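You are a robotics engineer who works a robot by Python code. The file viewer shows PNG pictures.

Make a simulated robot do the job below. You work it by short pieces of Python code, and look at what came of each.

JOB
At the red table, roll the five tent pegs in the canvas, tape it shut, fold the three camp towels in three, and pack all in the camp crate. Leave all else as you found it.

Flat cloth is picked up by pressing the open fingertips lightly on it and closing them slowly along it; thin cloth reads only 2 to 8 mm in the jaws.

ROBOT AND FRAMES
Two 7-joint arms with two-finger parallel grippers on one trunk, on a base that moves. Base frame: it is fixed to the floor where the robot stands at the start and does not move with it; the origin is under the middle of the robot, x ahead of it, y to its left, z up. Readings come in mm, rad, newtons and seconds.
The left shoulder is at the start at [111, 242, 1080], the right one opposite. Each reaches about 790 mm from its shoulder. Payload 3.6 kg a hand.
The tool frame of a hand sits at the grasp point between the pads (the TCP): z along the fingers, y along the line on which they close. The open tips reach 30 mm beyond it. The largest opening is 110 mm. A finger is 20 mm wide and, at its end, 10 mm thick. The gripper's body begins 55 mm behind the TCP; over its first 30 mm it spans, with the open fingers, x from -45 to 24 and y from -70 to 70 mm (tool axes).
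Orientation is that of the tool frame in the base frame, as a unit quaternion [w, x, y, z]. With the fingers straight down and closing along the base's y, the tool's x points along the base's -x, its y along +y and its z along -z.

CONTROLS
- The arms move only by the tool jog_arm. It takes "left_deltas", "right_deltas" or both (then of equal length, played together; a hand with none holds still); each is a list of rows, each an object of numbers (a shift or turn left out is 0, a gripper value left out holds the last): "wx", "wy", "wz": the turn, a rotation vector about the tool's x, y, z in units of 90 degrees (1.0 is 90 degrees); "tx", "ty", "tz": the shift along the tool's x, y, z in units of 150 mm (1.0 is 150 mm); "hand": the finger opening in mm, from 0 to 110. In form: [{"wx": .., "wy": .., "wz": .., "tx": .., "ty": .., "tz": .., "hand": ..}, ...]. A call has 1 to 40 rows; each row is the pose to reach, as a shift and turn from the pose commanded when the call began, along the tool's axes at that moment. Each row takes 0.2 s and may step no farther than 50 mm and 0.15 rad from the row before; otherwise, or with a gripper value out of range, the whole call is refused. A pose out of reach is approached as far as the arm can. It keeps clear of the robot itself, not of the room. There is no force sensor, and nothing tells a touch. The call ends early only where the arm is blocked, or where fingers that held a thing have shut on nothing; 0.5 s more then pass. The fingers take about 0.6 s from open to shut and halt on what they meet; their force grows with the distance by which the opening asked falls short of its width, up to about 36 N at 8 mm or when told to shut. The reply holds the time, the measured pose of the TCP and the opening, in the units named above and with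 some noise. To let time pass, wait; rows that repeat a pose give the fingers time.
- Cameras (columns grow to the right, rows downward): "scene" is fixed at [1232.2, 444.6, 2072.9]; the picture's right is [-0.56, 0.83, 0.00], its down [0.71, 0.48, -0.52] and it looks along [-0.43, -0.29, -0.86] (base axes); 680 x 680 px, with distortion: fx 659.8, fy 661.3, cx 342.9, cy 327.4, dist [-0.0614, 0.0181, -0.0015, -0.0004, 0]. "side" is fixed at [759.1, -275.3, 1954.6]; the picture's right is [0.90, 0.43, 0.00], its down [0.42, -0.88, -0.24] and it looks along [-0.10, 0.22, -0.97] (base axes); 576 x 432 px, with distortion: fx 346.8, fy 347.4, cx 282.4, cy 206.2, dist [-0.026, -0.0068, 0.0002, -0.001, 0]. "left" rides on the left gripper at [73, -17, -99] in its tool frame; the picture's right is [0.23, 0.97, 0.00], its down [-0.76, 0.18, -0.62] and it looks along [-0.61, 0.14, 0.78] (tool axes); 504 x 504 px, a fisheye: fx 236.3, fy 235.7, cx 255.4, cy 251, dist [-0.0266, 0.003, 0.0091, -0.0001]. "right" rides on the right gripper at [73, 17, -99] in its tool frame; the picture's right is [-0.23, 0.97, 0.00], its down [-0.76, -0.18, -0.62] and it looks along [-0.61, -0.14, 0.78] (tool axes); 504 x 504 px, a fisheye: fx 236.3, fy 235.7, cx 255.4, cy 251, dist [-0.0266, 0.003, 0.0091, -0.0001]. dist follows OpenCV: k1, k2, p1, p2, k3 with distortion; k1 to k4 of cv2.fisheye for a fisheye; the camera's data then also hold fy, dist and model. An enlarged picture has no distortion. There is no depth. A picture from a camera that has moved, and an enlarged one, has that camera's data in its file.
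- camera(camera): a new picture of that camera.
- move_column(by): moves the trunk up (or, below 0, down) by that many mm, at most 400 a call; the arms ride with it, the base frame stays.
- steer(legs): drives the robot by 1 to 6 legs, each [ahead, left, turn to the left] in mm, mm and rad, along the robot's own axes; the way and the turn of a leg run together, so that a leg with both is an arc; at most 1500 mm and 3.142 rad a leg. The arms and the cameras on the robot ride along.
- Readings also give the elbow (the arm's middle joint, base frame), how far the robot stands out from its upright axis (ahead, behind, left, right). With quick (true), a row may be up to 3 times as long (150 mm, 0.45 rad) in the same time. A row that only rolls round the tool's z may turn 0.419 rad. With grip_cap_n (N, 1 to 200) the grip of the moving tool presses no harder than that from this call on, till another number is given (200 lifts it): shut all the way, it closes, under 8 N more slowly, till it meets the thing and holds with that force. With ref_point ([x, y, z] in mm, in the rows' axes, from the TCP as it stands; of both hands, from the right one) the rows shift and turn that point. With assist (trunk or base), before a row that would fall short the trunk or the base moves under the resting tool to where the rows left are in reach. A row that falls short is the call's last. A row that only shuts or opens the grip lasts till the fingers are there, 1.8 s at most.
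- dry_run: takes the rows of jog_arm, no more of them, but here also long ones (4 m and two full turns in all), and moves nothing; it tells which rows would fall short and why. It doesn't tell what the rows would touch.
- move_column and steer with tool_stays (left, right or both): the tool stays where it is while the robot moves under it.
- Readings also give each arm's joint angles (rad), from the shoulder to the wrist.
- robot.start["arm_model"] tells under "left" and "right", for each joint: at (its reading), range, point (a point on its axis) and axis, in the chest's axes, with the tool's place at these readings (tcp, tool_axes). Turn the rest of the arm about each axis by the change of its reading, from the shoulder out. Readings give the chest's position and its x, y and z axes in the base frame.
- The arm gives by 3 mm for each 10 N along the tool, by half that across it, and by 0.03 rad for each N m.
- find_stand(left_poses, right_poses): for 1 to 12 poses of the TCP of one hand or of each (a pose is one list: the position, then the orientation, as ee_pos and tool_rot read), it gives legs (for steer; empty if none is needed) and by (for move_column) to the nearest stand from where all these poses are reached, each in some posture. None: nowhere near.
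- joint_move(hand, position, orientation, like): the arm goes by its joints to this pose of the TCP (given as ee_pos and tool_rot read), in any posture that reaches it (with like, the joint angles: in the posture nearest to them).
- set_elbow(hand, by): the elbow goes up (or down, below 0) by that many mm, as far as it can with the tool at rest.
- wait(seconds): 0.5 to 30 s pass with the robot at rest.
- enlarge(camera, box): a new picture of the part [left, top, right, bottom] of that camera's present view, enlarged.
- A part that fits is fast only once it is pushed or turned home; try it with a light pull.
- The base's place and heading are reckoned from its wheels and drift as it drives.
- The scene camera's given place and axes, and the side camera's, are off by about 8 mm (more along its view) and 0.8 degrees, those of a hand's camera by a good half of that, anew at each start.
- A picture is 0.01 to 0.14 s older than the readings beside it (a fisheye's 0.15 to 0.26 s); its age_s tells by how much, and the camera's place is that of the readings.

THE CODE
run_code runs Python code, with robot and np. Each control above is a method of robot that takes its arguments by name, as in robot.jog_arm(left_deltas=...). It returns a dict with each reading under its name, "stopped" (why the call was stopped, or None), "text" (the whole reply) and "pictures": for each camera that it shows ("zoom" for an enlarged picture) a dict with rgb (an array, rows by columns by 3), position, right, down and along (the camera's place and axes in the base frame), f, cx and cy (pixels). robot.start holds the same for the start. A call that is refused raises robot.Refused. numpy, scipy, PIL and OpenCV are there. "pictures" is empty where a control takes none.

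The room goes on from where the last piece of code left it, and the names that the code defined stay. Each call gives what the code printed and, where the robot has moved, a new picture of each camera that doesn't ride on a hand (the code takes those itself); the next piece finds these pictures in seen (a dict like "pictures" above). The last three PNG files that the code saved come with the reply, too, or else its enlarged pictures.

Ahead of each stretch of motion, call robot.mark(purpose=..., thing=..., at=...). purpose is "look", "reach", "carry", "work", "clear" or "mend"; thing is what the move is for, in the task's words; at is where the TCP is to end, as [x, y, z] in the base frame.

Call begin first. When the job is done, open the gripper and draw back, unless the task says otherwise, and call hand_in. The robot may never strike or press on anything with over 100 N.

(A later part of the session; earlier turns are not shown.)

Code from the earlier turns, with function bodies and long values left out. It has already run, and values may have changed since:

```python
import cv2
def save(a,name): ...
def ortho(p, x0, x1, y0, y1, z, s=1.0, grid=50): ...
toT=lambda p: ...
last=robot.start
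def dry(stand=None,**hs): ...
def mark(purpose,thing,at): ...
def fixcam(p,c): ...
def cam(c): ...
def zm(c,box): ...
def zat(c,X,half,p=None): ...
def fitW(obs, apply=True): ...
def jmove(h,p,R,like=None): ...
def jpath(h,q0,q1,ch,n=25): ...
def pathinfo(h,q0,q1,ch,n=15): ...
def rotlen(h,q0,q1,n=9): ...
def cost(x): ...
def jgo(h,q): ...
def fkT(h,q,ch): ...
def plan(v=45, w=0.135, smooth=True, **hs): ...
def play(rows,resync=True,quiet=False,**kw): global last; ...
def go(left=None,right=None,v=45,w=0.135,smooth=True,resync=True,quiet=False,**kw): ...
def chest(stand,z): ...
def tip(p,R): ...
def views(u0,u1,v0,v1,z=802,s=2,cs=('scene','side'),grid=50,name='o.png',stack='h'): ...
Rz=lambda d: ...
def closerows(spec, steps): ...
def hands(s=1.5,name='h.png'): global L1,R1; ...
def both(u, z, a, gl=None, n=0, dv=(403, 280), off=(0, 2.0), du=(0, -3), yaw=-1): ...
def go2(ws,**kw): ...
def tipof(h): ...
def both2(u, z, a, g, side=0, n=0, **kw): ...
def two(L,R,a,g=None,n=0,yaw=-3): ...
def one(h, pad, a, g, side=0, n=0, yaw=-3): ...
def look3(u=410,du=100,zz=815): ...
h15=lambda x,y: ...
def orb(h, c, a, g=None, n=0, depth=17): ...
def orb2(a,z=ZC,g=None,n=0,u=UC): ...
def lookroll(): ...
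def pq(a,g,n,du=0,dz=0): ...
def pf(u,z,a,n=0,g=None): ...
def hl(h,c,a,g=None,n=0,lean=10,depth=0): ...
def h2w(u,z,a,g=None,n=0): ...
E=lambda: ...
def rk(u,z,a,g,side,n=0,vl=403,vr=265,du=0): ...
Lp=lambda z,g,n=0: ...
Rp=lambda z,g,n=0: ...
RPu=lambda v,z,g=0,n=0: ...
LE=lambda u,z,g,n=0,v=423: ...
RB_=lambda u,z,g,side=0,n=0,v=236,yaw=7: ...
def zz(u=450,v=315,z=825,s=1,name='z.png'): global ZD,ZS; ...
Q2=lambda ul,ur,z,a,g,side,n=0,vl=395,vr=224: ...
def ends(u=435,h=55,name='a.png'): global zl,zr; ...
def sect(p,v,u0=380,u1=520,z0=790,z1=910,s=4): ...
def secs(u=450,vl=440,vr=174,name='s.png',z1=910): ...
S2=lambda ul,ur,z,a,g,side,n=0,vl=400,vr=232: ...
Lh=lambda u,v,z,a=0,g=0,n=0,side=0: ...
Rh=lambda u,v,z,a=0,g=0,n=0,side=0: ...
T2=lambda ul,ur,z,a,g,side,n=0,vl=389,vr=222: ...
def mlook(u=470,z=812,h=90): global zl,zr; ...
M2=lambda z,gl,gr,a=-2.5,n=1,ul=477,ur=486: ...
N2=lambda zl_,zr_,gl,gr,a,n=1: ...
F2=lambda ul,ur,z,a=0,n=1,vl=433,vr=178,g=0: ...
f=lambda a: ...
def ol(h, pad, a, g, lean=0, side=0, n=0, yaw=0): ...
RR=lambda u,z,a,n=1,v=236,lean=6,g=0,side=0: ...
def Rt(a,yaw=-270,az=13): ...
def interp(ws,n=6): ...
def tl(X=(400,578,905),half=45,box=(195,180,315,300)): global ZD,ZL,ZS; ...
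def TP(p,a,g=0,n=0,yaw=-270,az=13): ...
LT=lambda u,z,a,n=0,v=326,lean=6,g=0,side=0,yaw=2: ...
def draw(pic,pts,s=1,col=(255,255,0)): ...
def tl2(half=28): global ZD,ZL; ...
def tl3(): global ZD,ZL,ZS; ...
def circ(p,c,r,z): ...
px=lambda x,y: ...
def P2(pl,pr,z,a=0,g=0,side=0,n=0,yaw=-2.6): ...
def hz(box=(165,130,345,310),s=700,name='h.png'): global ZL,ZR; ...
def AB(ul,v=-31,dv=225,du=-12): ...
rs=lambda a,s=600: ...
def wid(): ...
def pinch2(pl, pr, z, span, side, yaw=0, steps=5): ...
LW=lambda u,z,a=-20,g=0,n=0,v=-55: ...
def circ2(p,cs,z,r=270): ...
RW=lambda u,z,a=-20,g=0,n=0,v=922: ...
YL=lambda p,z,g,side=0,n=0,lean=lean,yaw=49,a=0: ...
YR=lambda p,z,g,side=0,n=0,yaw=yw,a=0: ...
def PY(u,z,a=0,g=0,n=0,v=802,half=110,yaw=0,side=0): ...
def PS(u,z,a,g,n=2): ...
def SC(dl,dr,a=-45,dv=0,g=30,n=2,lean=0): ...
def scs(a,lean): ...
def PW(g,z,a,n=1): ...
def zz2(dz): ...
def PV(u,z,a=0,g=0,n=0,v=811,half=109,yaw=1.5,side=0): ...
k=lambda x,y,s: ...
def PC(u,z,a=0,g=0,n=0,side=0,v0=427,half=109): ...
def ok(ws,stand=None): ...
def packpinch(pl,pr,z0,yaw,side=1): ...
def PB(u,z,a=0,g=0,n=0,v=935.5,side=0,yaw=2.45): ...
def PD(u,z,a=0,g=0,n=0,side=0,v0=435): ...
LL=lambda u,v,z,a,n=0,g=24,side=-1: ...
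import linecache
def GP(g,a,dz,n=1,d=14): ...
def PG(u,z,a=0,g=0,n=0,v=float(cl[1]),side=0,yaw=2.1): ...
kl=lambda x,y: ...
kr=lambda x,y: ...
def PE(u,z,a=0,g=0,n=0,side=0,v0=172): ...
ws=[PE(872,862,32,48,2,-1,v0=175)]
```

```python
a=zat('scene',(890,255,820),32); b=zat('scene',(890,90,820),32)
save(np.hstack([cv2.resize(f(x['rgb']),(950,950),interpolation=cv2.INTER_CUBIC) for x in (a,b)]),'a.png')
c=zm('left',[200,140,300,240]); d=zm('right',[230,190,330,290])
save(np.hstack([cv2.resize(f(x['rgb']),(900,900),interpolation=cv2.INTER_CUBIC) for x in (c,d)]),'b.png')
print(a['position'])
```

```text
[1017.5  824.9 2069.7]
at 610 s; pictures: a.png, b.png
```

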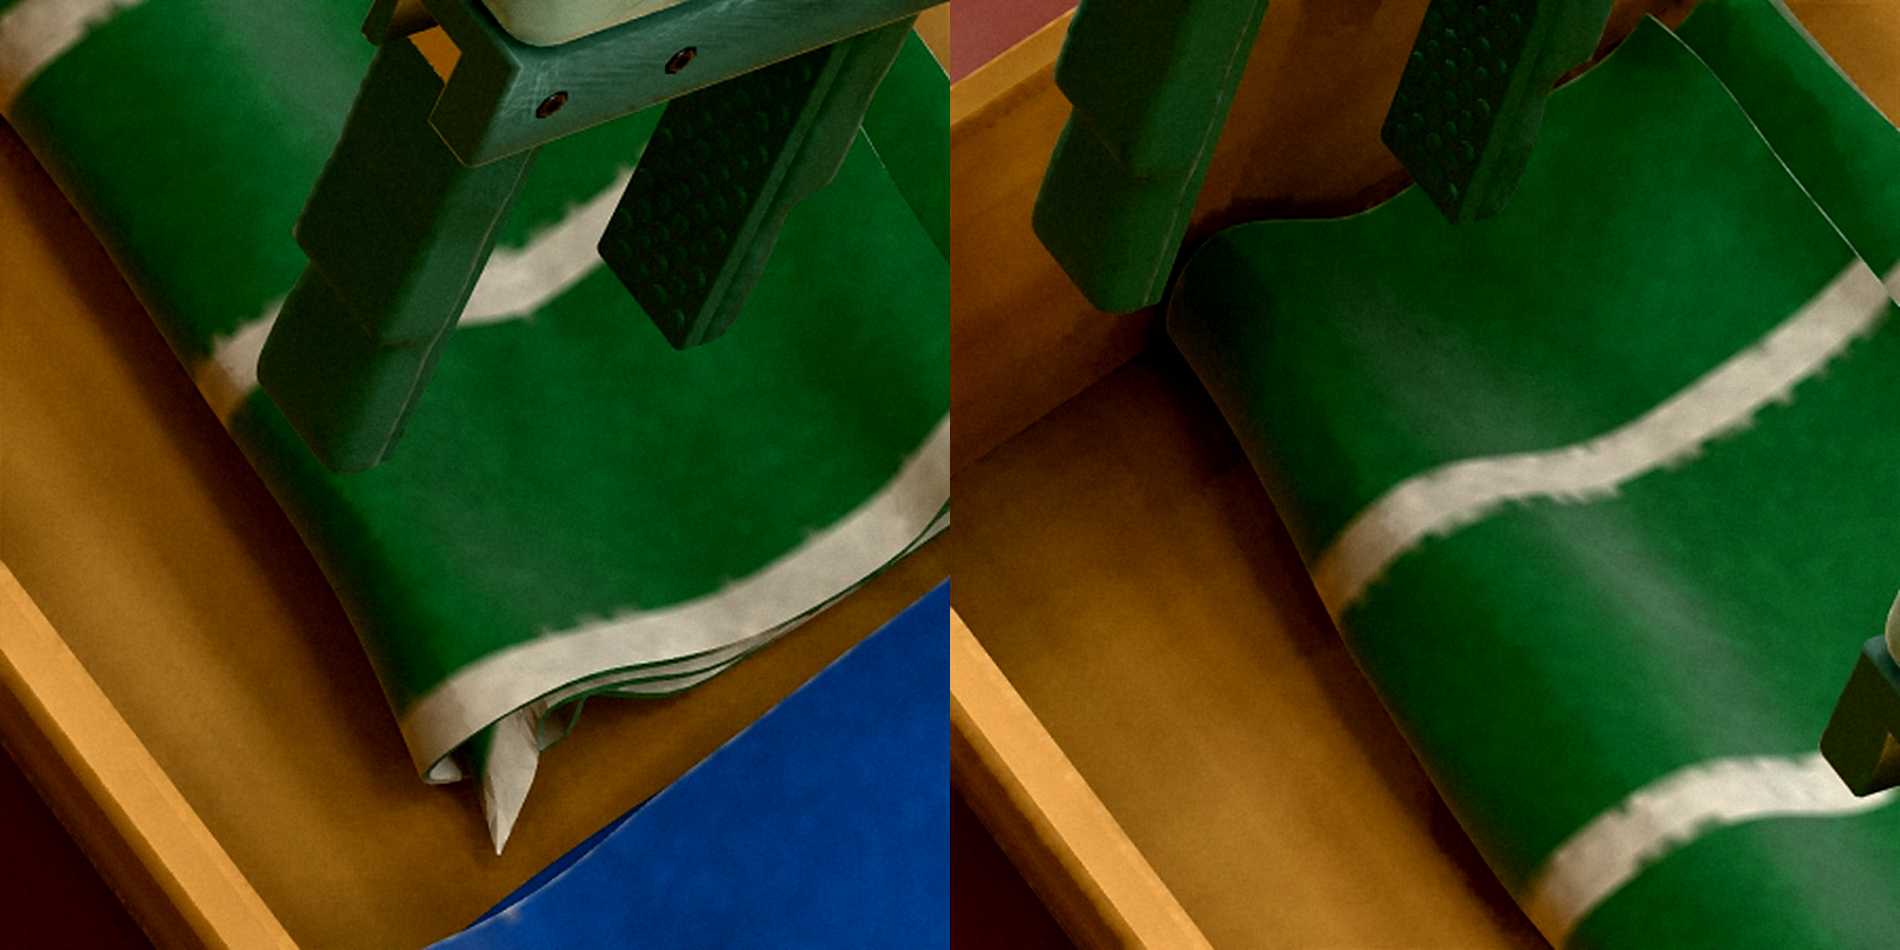

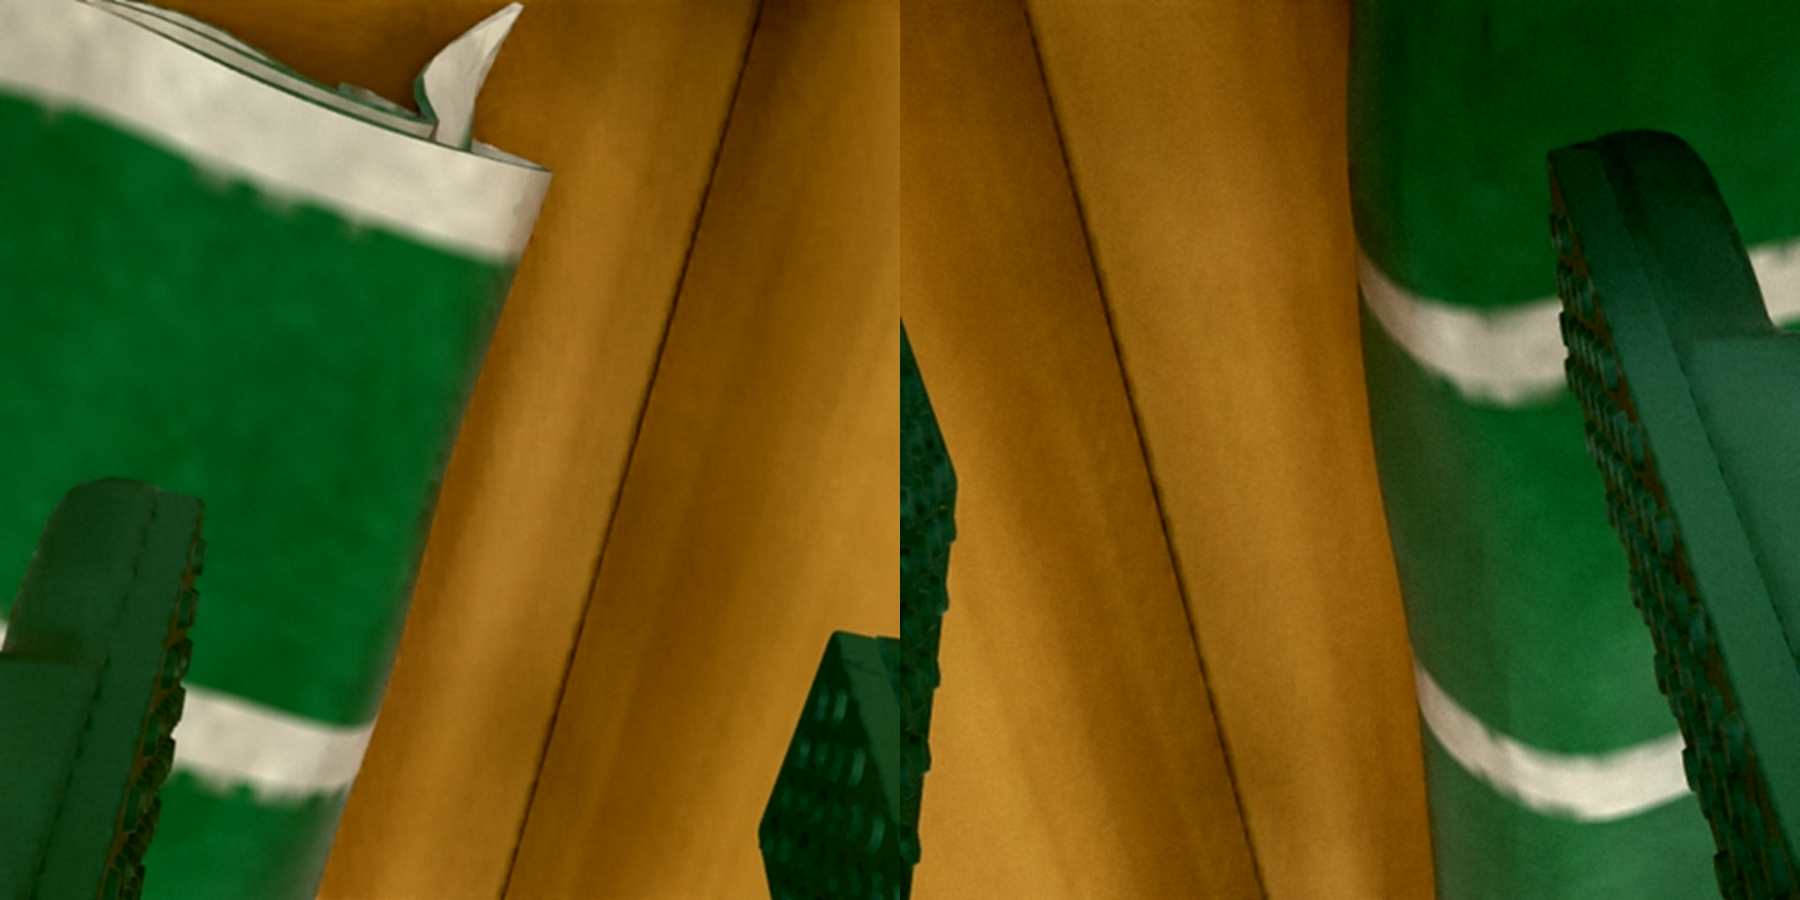

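```python
mark('work','green camp towel',(822,175,842))
ws=[PE(858,840,26,0,2,0,v0=178),PE(853,822,24,0,1.2,0,v0=178),PE(853,814.5,24,0,1.5,0,v0=178)]
assert ok(ws)
go2(ws,resync=False)
print(wid(),E())
hz((160,130,340,310),s=800)
```

```text
left t=611.3 [836.3 280.1 842.3] err [-0.3  0.8  0.4] z [0.41, 0.02, -0.91] x [-0.04, 1.0, 0.0] w 0.0 q [1.67, 0.16, -1.33, 0.79, 1.48, -1.49, -0.5]
right t=611.3 [844.8  80.  846. ] err [-0.2 -0.2  0.6] z [0.41, 0.02, -0.91] x [0.04, -1.0, -0.0] w 0.0 q [1.76, 0.01, -1.53, 0.61, 1.63, -1.39, -0.52]
[0.0, 0.0] [0.4, 0.6]
at 611 s; pictures: scene, side, h.png
```

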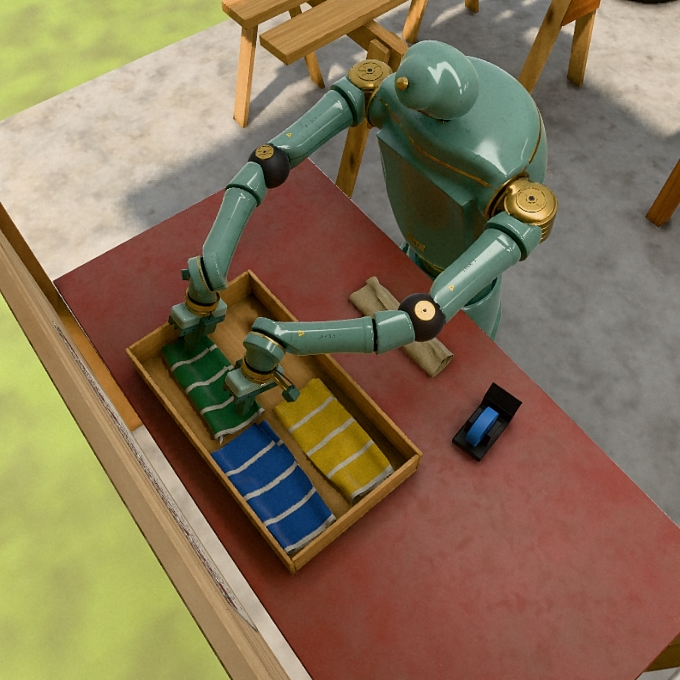

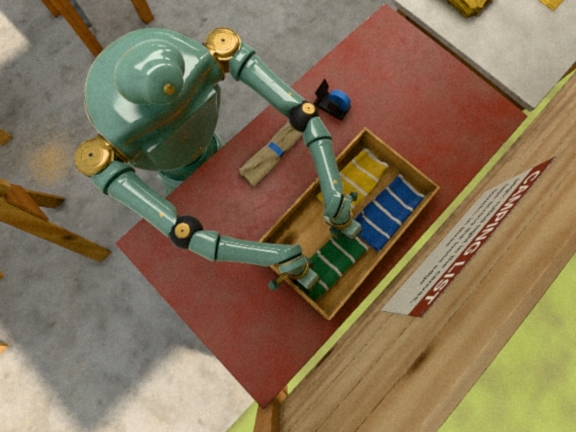

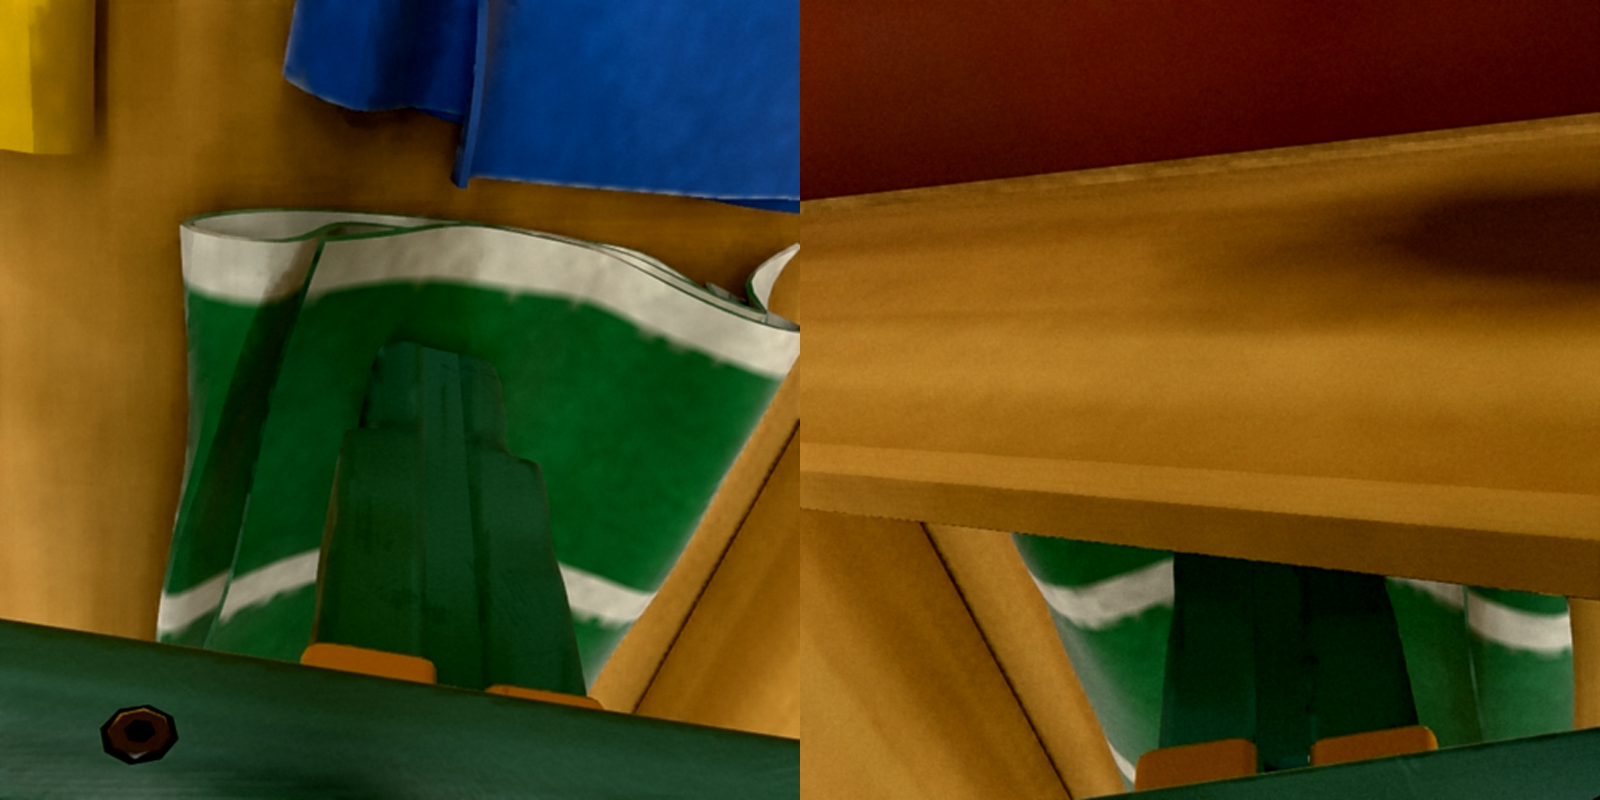

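```python
def PF(dl,dr,z,a=24,n=0,g=0):
    e=Rz(2.4).apply([1,0,0])[:2]; c=np.array([853,178+53*0.042]); d=Rz(2.4).apply([0,99.6,0])[:2]
    return P2(c+d-dl*e,c-d-dr*e,z,a,g,0,n,2.4)
go2([PF(0,0,813.2,n=1),PF(17,23,813.2,n=4)],resync=False)
print(E())
views(740,1000,-10,370,z=816,s=2.4,grid=50)
a=zat('scene',(885,255,820),32); b=zat('scene',(885,90,820),32)
save(np.hstack([cv2.resize(f(x['rgb']),(850,850),interpolation=cv2.INTER_CUBIC) for x in (a,b)]),'a.png')
```

```text
left t=612.8 [819.4 279.1 841.3] err [-0.3  0.6  0.7] z [0.41, 0.01, -0.91] x [-0.04, 1.0, -0.0] w 0.0 q [1.65, 0.24, -1.34, 0.95, 1.48, -1.53, -0.39]
right t=612.8 [822.4  79.  845.9] err [ 0.4 -0.2  1.8] z [0.41, 0.02, -0.91] x [0.04, -1.0, 0.0] w 0.0 q [1.76, 0.13, -1.56, 0.88, 1.61, -1.44, -0.34]
[0.7, 1.8]
at 613 s; pictures: scene, side, o.png, a.png
```

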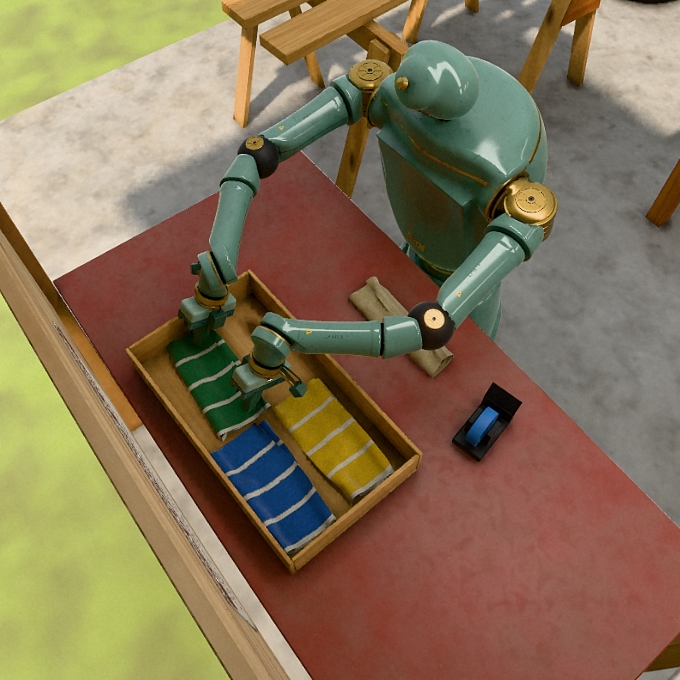

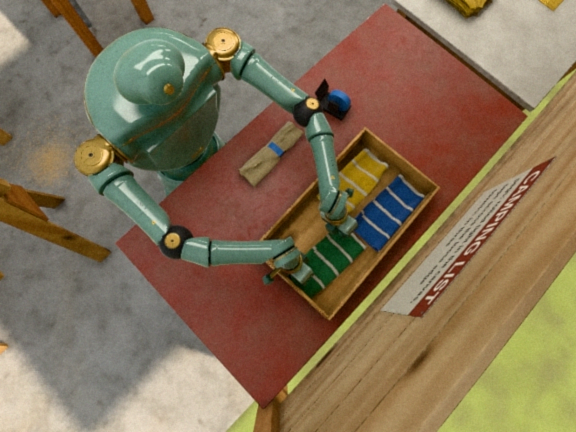

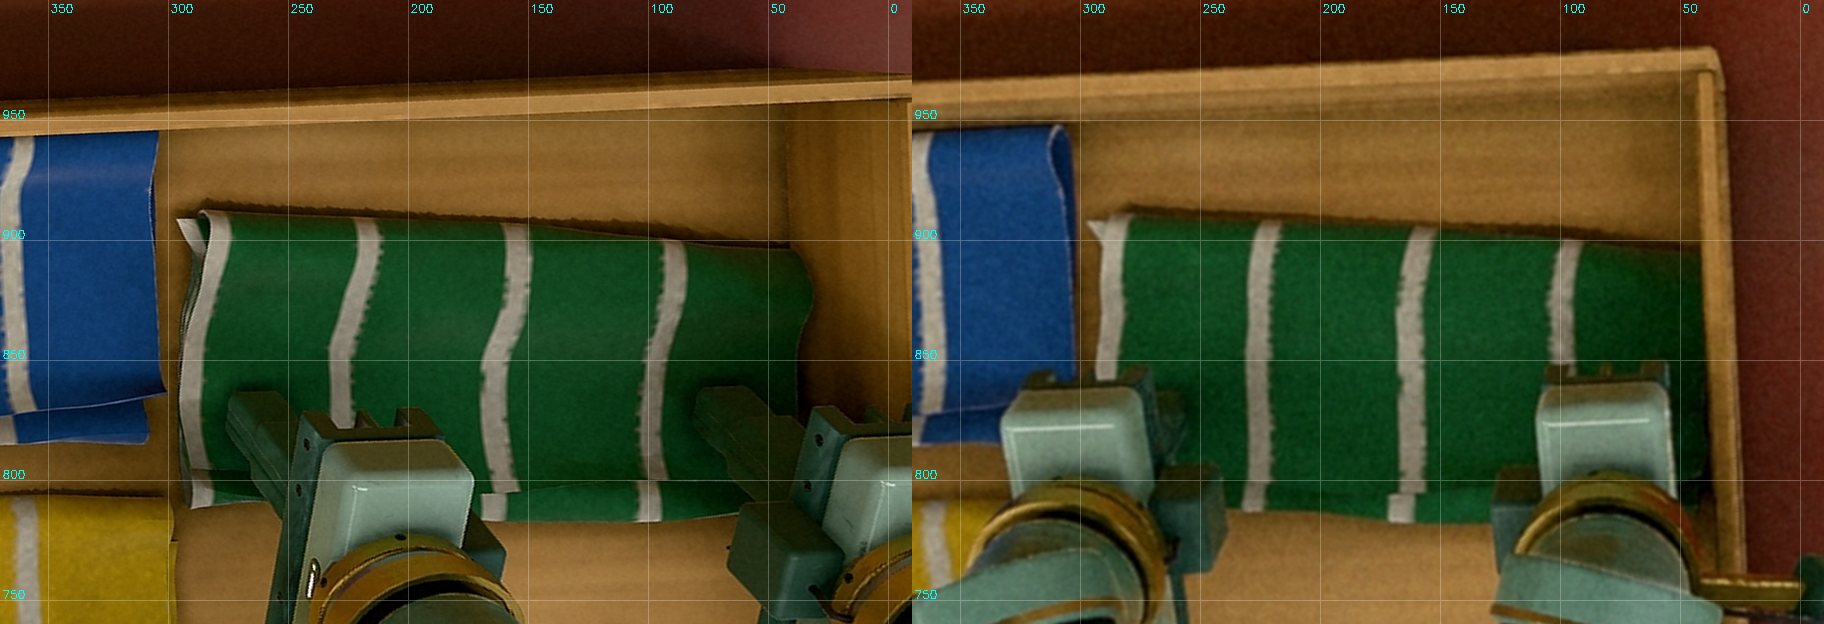

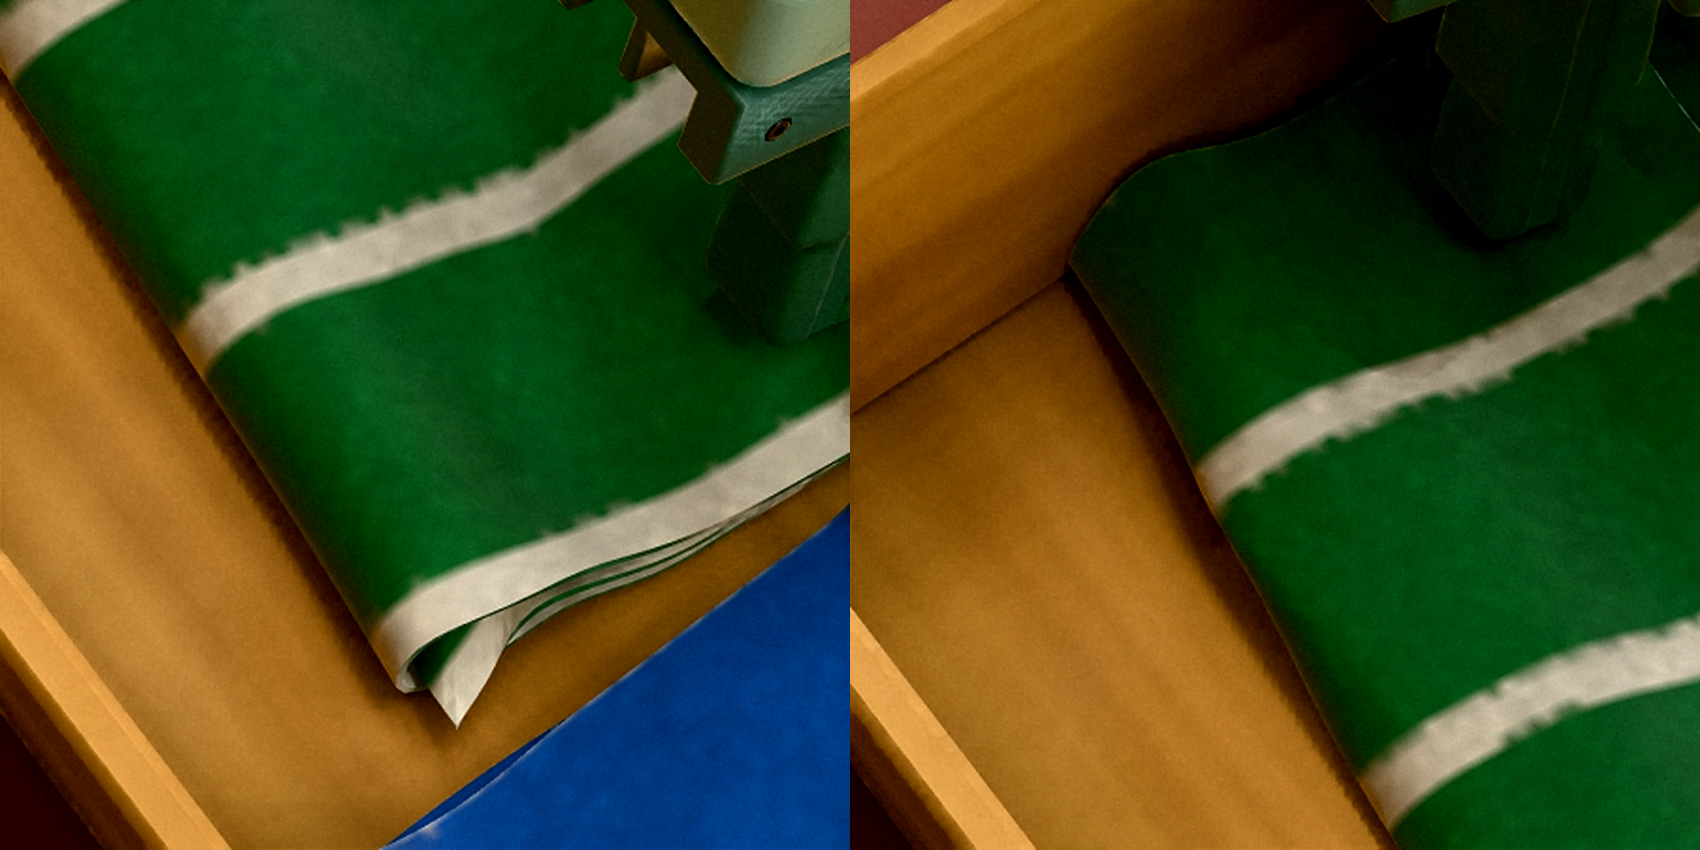

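```python
def PF2(dl,dr,z,a=24,n=0,g=0,dv=0):
    e=Rz(2.4).apply([1,0,0])[:2]; c=np.array([853,178+53*0.042+dv]); d=Rz(2.4).apply([0,99.6,0])[:2]
    return P2(c+d-dl*e,c-d-dr*e,z,a,g,0,n,2.4)
go2([PF2(19,35,(813.2,813.8),n=3,dv=3)],resync=False)
print(E())
views(740,1000,-10,370,z=816,s=2.4,grid=50)
a=zat('scene',(880,255,820),32); b=zat('scene',(870,90,820),32)
save(np.hstack([cv2.resize(f(x['rgb']),(850,850),interpolation=cv2.INTER_CUBIC) for x in (a,b)]),'a.png')
```

```text
left t=613.9 [817.6 281.8 841.4] err [-0.1  0.4  0.8] z [0.41, 0.01, -0.91] x [-0.04, 1.0, -0.0] w 0.0 q [1.65, 0.25, -1.34, 0.97, 1.48, -1.54, -0.39]
right t=613.9 [809.9  81.2 846. ] err [-0.1 -0.5  1.3] z [0.41, 0.02, -0.91] x [0.04, -1.0, 0.0] w 0.0 q [1.76, 0.16, -1.57, 0.98, 1.6, -1.46, -0.26]
[0.8, 1.3]
at 614 s; pictures: scene, side, o.png, a.png
```

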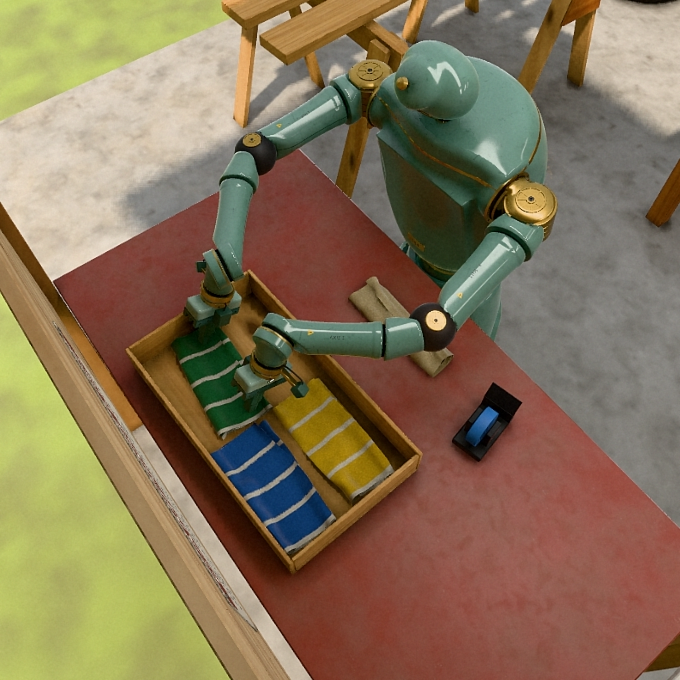

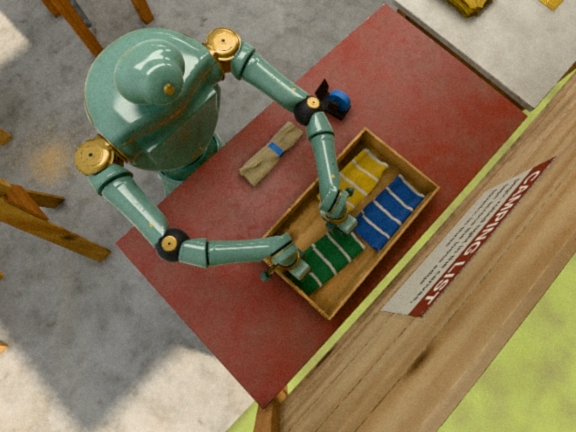

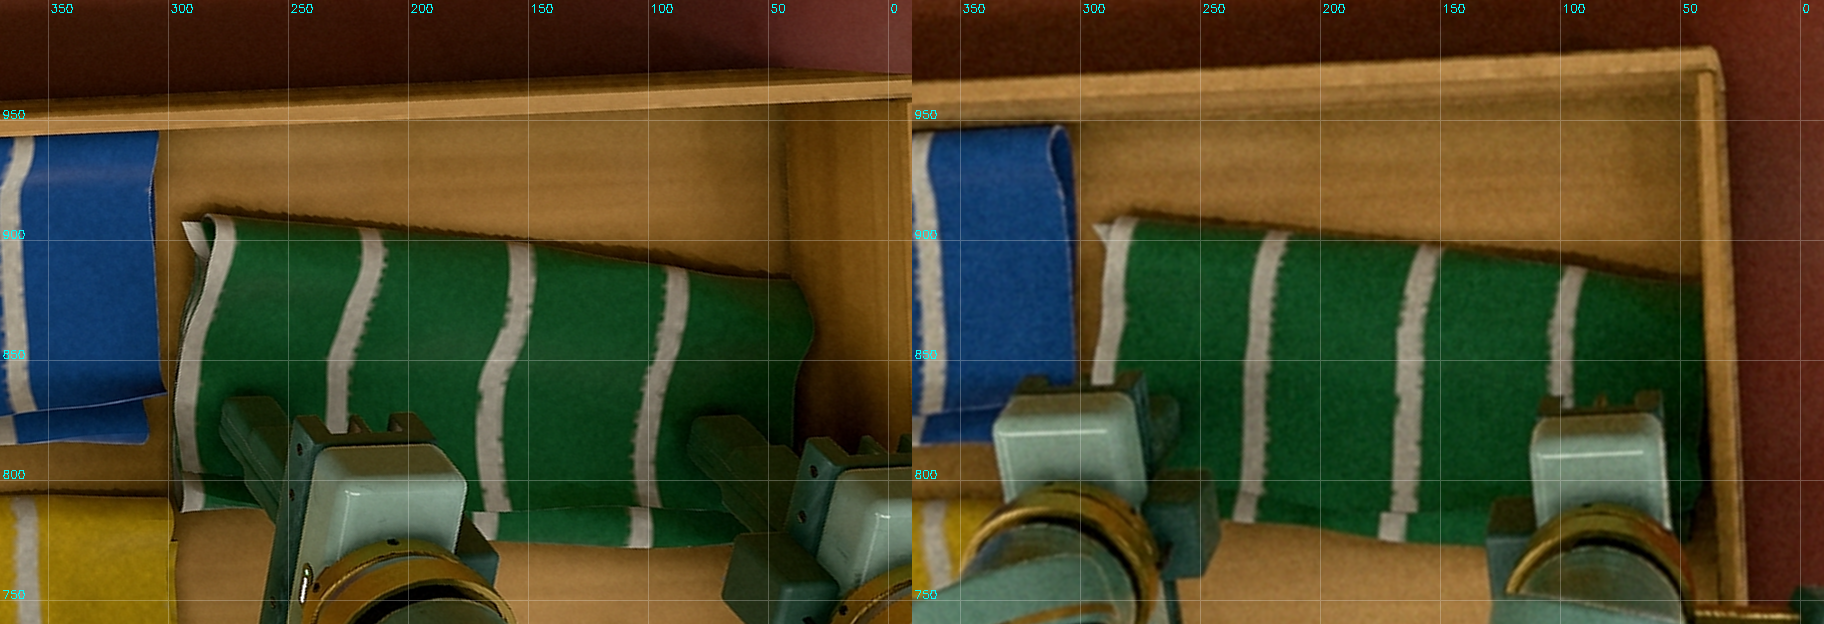

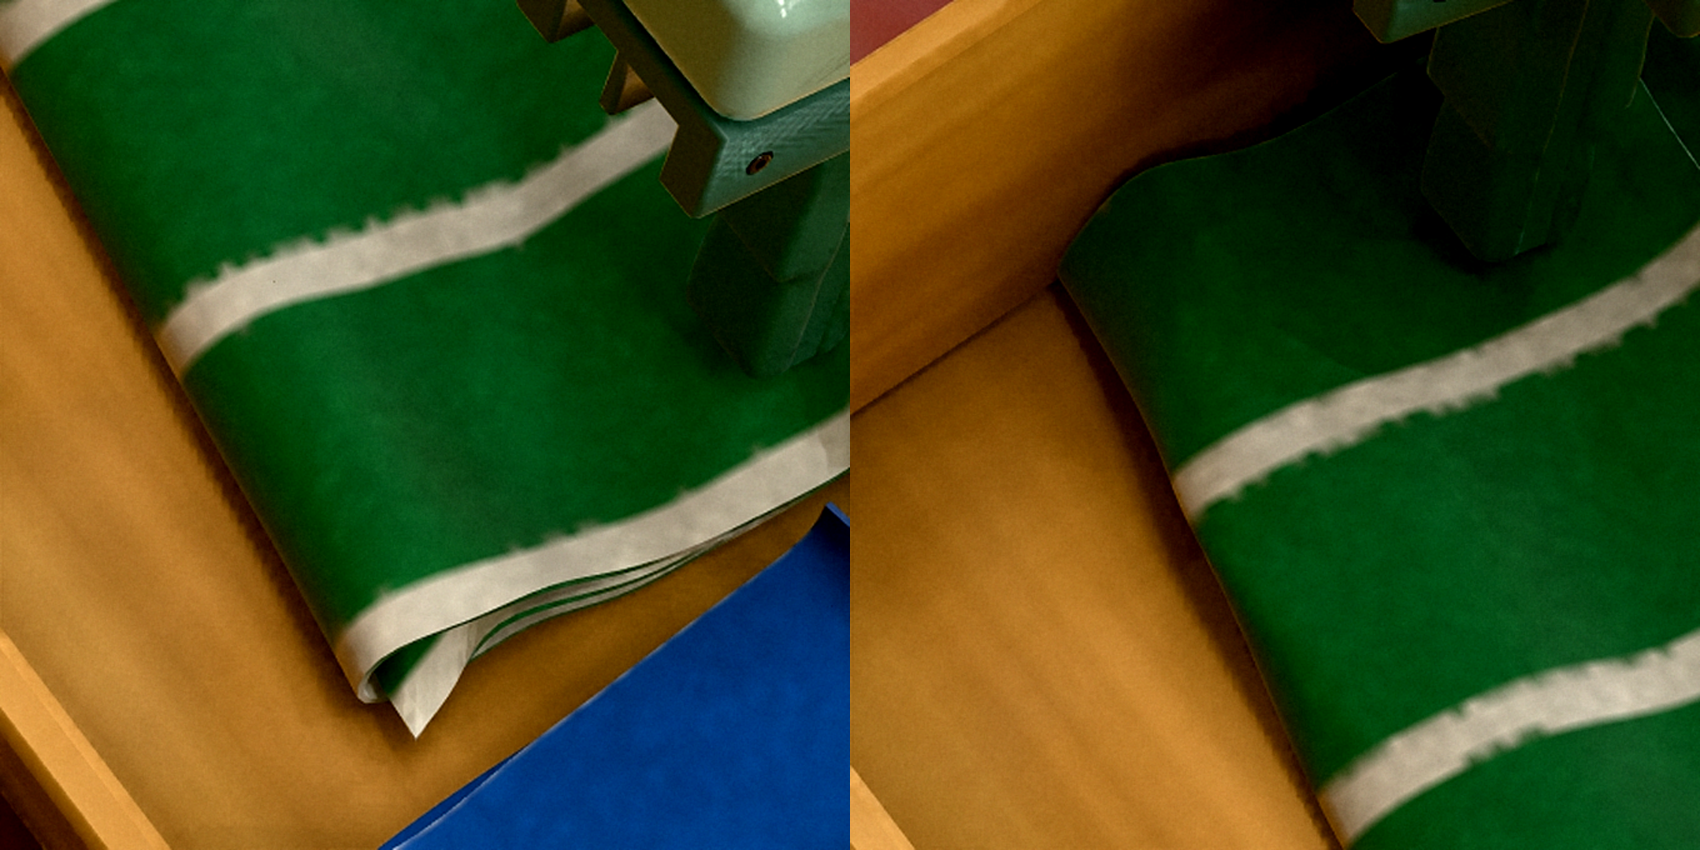

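```python
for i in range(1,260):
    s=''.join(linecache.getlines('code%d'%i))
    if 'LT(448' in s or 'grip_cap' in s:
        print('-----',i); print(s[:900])
for a in (0,-3):
    print([dry(left=[LT(u,z,a,g=g,v=v,lean=0,yaw=y)])['text'][:60] for u,z,g,v,y in [(448,860,85,322,5),(448,803,57,322,5),(460,930,57,322,5),(722,930,57,200,2.4),(722,813,57,200,2.4)]])
```

```text
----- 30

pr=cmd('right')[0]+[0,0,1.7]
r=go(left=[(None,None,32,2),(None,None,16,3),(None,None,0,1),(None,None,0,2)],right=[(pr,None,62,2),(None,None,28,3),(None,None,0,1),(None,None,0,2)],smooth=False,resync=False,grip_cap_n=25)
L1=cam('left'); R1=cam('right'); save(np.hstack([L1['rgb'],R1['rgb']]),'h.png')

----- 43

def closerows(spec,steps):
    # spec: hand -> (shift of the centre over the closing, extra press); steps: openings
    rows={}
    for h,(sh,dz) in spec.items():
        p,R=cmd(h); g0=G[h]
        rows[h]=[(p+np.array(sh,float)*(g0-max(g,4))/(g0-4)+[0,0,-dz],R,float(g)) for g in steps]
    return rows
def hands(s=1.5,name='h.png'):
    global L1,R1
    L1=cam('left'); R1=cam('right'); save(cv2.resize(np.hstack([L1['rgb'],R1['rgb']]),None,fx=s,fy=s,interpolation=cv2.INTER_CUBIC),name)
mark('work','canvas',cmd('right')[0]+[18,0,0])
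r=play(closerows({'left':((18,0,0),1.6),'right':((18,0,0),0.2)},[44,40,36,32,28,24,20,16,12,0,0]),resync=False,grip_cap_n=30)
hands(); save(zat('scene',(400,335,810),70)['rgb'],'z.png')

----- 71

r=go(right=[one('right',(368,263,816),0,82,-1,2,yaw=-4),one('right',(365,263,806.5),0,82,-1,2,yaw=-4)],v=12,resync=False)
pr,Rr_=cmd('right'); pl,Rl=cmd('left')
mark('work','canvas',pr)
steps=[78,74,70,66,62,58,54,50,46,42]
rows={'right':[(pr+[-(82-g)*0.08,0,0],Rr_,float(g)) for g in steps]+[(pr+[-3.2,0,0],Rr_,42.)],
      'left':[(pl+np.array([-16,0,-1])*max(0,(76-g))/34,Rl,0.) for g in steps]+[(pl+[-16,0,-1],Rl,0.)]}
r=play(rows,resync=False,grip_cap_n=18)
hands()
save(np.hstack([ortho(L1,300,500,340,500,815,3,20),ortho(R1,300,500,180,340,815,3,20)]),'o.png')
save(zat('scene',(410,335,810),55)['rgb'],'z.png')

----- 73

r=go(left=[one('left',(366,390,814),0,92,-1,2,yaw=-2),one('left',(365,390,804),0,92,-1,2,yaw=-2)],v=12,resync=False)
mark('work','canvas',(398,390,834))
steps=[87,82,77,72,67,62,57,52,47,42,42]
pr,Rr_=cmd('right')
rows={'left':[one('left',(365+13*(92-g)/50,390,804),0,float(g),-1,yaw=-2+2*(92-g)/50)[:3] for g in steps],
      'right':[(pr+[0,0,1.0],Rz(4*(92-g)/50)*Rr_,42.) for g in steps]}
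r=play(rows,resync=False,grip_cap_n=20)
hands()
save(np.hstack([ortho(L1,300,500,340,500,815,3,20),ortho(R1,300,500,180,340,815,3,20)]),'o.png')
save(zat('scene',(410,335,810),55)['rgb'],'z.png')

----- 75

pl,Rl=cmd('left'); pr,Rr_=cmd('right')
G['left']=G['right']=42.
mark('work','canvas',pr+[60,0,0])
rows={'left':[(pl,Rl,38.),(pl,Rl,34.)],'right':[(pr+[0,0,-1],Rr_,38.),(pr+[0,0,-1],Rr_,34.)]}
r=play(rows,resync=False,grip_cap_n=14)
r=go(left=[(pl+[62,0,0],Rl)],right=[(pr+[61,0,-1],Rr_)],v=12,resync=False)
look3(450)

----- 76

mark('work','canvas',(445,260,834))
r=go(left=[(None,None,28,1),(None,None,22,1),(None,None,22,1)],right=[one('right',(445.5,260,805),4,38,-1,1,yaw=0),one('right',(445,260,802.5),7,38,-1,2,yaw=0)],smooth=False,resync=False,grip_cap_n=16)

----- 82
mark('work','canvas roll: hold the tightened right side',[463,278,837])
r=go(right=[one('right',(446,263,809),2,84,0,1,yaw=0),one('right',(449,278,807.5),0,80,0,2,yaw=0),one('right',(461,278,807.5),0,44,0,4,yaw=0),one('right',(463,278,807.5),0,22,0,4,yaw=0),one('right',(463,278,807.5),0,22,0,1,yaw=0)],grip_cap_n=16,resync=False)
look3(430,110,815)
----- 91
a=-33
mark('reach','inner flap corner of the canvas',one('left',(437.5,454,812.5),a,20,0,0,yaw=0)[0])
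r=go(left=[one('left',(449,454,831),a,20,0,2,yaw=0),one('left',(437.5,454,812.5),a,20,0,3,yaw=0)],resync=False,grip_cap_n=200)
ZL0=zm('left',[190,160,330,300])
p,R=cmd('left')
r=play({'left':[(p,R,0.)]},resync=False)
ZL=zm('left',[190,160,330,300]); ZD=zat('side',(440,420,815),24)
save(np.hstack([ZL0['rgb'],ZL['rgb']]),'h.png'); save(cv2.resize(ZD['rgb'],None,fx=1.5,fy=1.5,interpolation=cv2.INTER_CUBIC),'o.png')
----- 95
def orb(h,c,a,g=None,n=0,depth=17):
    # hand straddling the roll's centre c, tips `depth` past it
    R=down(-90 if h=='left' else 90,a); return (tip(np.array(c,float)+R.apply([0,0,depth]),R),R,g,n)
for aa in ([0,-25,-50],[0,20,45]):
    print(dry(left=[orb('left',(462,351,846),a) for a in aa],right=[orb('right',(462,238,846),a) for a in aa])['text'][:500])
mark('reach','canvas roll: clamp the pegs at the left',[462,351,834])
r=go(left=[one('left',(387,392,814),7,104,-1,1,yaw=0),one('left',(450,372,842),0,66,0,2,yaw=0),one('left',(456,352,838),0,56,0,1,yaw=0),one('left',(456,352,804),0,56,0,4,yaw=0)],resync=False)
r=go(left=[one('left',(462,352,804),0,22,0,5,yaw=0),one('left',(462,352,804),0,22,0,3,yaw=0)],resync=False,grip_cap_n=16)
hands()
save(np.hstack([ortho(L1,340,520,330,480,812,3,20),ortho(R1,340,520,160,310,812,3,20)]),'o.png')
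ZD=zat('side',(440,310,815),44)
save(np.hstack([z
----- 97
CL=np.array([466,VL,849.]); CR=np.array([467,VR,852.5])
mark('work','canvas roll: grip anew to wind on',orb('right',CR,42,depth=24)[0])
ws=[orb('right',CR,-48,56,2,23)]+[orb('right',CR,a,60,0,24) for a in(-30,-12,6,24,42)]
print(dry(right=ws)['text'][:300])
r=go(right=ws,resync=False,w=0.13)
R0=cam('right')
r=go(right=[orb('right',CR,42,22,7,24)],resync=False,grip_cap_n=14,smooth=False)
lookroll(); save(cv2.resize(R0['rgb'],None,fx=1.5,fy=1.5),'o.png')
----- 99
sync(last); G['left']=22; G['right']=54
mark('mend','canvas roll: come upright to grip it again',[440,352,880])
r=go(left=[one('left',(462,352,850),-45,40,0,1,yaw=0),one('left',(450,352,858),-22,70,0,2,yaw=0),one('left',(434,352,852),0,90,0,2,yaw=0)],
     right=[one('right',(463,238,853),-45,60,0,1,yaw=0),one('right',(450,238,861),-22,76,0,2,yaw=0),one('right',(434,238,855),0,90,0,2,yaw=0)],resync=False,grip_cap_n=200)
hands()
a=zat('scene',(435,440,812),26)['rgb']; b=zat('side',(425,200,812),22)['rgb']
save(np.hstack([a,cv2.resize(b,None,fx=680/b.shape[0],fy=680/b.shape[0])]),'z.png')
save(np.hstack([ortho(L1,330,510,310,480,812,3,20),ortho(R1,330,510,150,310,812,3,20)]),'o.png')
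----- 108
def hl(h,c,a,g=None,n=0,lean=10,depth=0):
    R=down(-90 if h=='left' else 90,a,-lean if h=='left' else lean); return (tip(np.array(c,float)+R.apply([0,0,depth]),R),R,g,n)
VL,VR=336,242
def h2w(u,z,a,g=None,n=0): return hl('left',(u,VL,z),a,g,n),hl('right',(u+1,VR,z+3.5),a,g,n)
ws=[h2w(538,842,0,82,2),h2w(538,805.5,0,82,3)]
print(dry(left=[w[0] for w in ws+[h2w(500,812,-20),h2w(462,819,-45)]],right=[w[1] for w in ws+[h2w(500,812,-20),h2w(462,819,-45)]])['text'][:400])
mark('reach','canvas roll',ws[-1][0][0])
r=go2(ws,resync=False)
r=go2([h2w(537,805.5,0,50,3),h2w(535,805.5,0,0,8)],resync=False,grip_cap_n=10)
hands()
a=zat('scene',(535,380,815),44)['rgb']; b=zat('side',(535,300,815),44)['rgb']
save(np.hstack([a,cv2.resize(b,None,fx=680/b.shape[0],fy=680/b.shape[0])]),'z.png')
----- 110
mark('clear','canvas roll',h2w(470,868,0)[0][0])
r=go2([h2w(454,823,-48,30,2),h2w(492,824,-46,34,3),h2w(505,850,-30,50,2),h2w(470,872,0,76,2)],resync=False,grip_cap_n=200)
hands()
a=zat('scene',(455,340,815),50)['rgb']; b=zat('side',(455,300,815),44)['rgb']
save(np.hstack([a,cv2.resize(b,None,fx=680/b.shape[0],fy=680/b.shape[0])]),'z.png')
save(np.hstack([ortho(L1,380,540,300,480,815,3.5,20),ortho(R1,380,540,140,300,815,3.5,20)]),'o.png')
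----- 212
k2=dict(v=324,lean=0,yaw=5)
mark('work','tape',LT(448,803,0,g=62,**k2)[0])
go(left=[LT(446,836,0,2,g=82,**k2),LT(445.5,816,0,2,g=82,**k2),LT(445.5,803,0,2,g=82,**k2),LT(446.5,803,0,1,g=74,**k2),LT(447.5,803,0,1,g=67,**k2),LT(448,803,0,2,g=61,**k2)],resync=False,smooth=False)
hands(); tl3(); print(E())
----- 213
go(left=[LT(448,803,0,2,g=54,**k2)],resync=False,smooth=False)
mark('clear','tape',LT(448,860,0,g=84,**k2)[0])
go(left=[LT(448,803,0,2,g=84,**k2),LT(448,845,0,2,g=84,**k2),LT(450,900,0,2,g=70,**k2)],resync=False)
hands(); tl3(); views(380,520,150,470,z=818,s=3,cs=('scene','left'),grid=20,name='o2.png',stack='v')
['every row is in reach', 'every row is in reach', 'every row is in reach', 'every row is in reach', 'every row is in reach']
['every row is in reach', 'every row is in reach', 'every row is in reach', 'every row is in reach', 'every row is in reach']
at 614 s; pictures: scene, side
```

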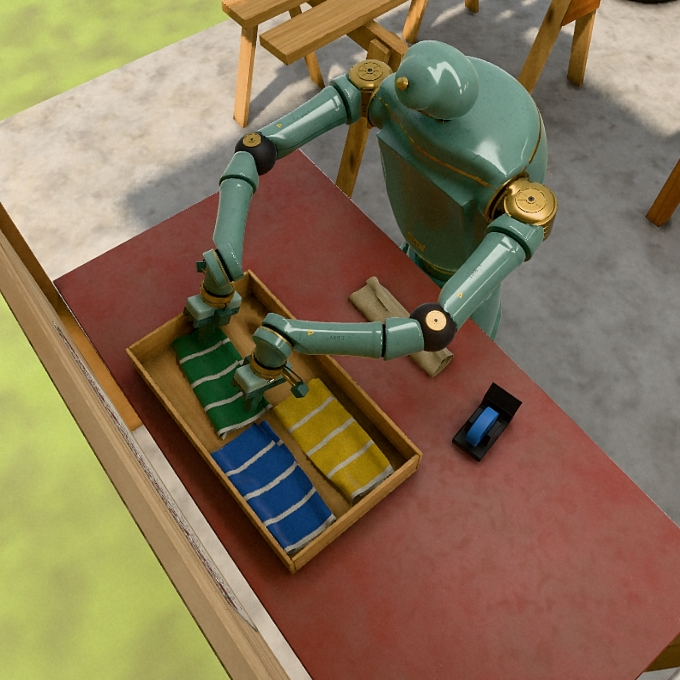

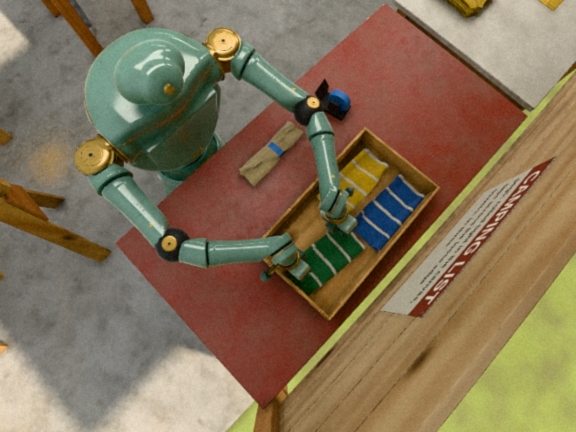

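```python
k2=dict(lean=0,yaw=5)
L_=lambda u,v,z,a,g,n=0,yaw=2.4:one('left',(u,v,z),a,g,0,n,yaw)
R_=lambda u,v,z,a,g,n=0,yaw=2.4:one('right',(u,v,z+3.5),a,g,0,n,yaw)
wl=[L_(827,283,848,23,0,1.3),L_(770,295,925,15,25,2.2),L_(630,312,938,3,60,3),L_(490,326,905,0,84,3,5),L_(448,328,848,0,84,2,5)]
wr=[R_(812,85,848,23,0,1.3),R_(760,75,925,15,20,2.2),R_(670,10,955,7,45,3),R_(610,-55,965,3,60,3),R_(595,-75,965,2,60,2)]
print(dry(left=wl,right=wr)['text'][:200])
mark('reach','canvas roll',(448,328,835))
go(left=wl,right=wr,resync=False)
L1=cam('left'); Z=zm('left',[130,70,380,320])
save(np.hstack([cv2.resize(f(Z['rgb']),(900,900),interpolation=cv2.INTER_CUBIC),cv2.resize(ortho(L1,370,530,260,470,815,4,20),(1181,900))]),'h.png')
views(620,1000,0,600,z=816,s=1.6,grid=50)
print(last['left_elbow'], toT(last['left_elbow']))
```

```text
every row is in reach
left t=617.6 [448.  328.5 878.5] err [0.  0.5 0.5] z [-0.0, -0.0, -1.0] x [-0.09, 1.0, -0.0] w 84.2 q [1.86, 0.93, -1.56, 2.45, 2.21, -1.92, 0.61]
right t=617.6 [593.9 -74.3 998.2] err [-0.   0.7 -0.3] z [0.03, 0.01, -1.0] x [0.04, -1.0, -0.0] w 60.1 q [2.21, 0.84, -1.62, 1.89, 2.54, -2.07, 0.18]
[572.9, 450.9, 1067.1] [ 391.9  612.1 1067.1]
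at 618 s; pictures: scene, side, o.png
```

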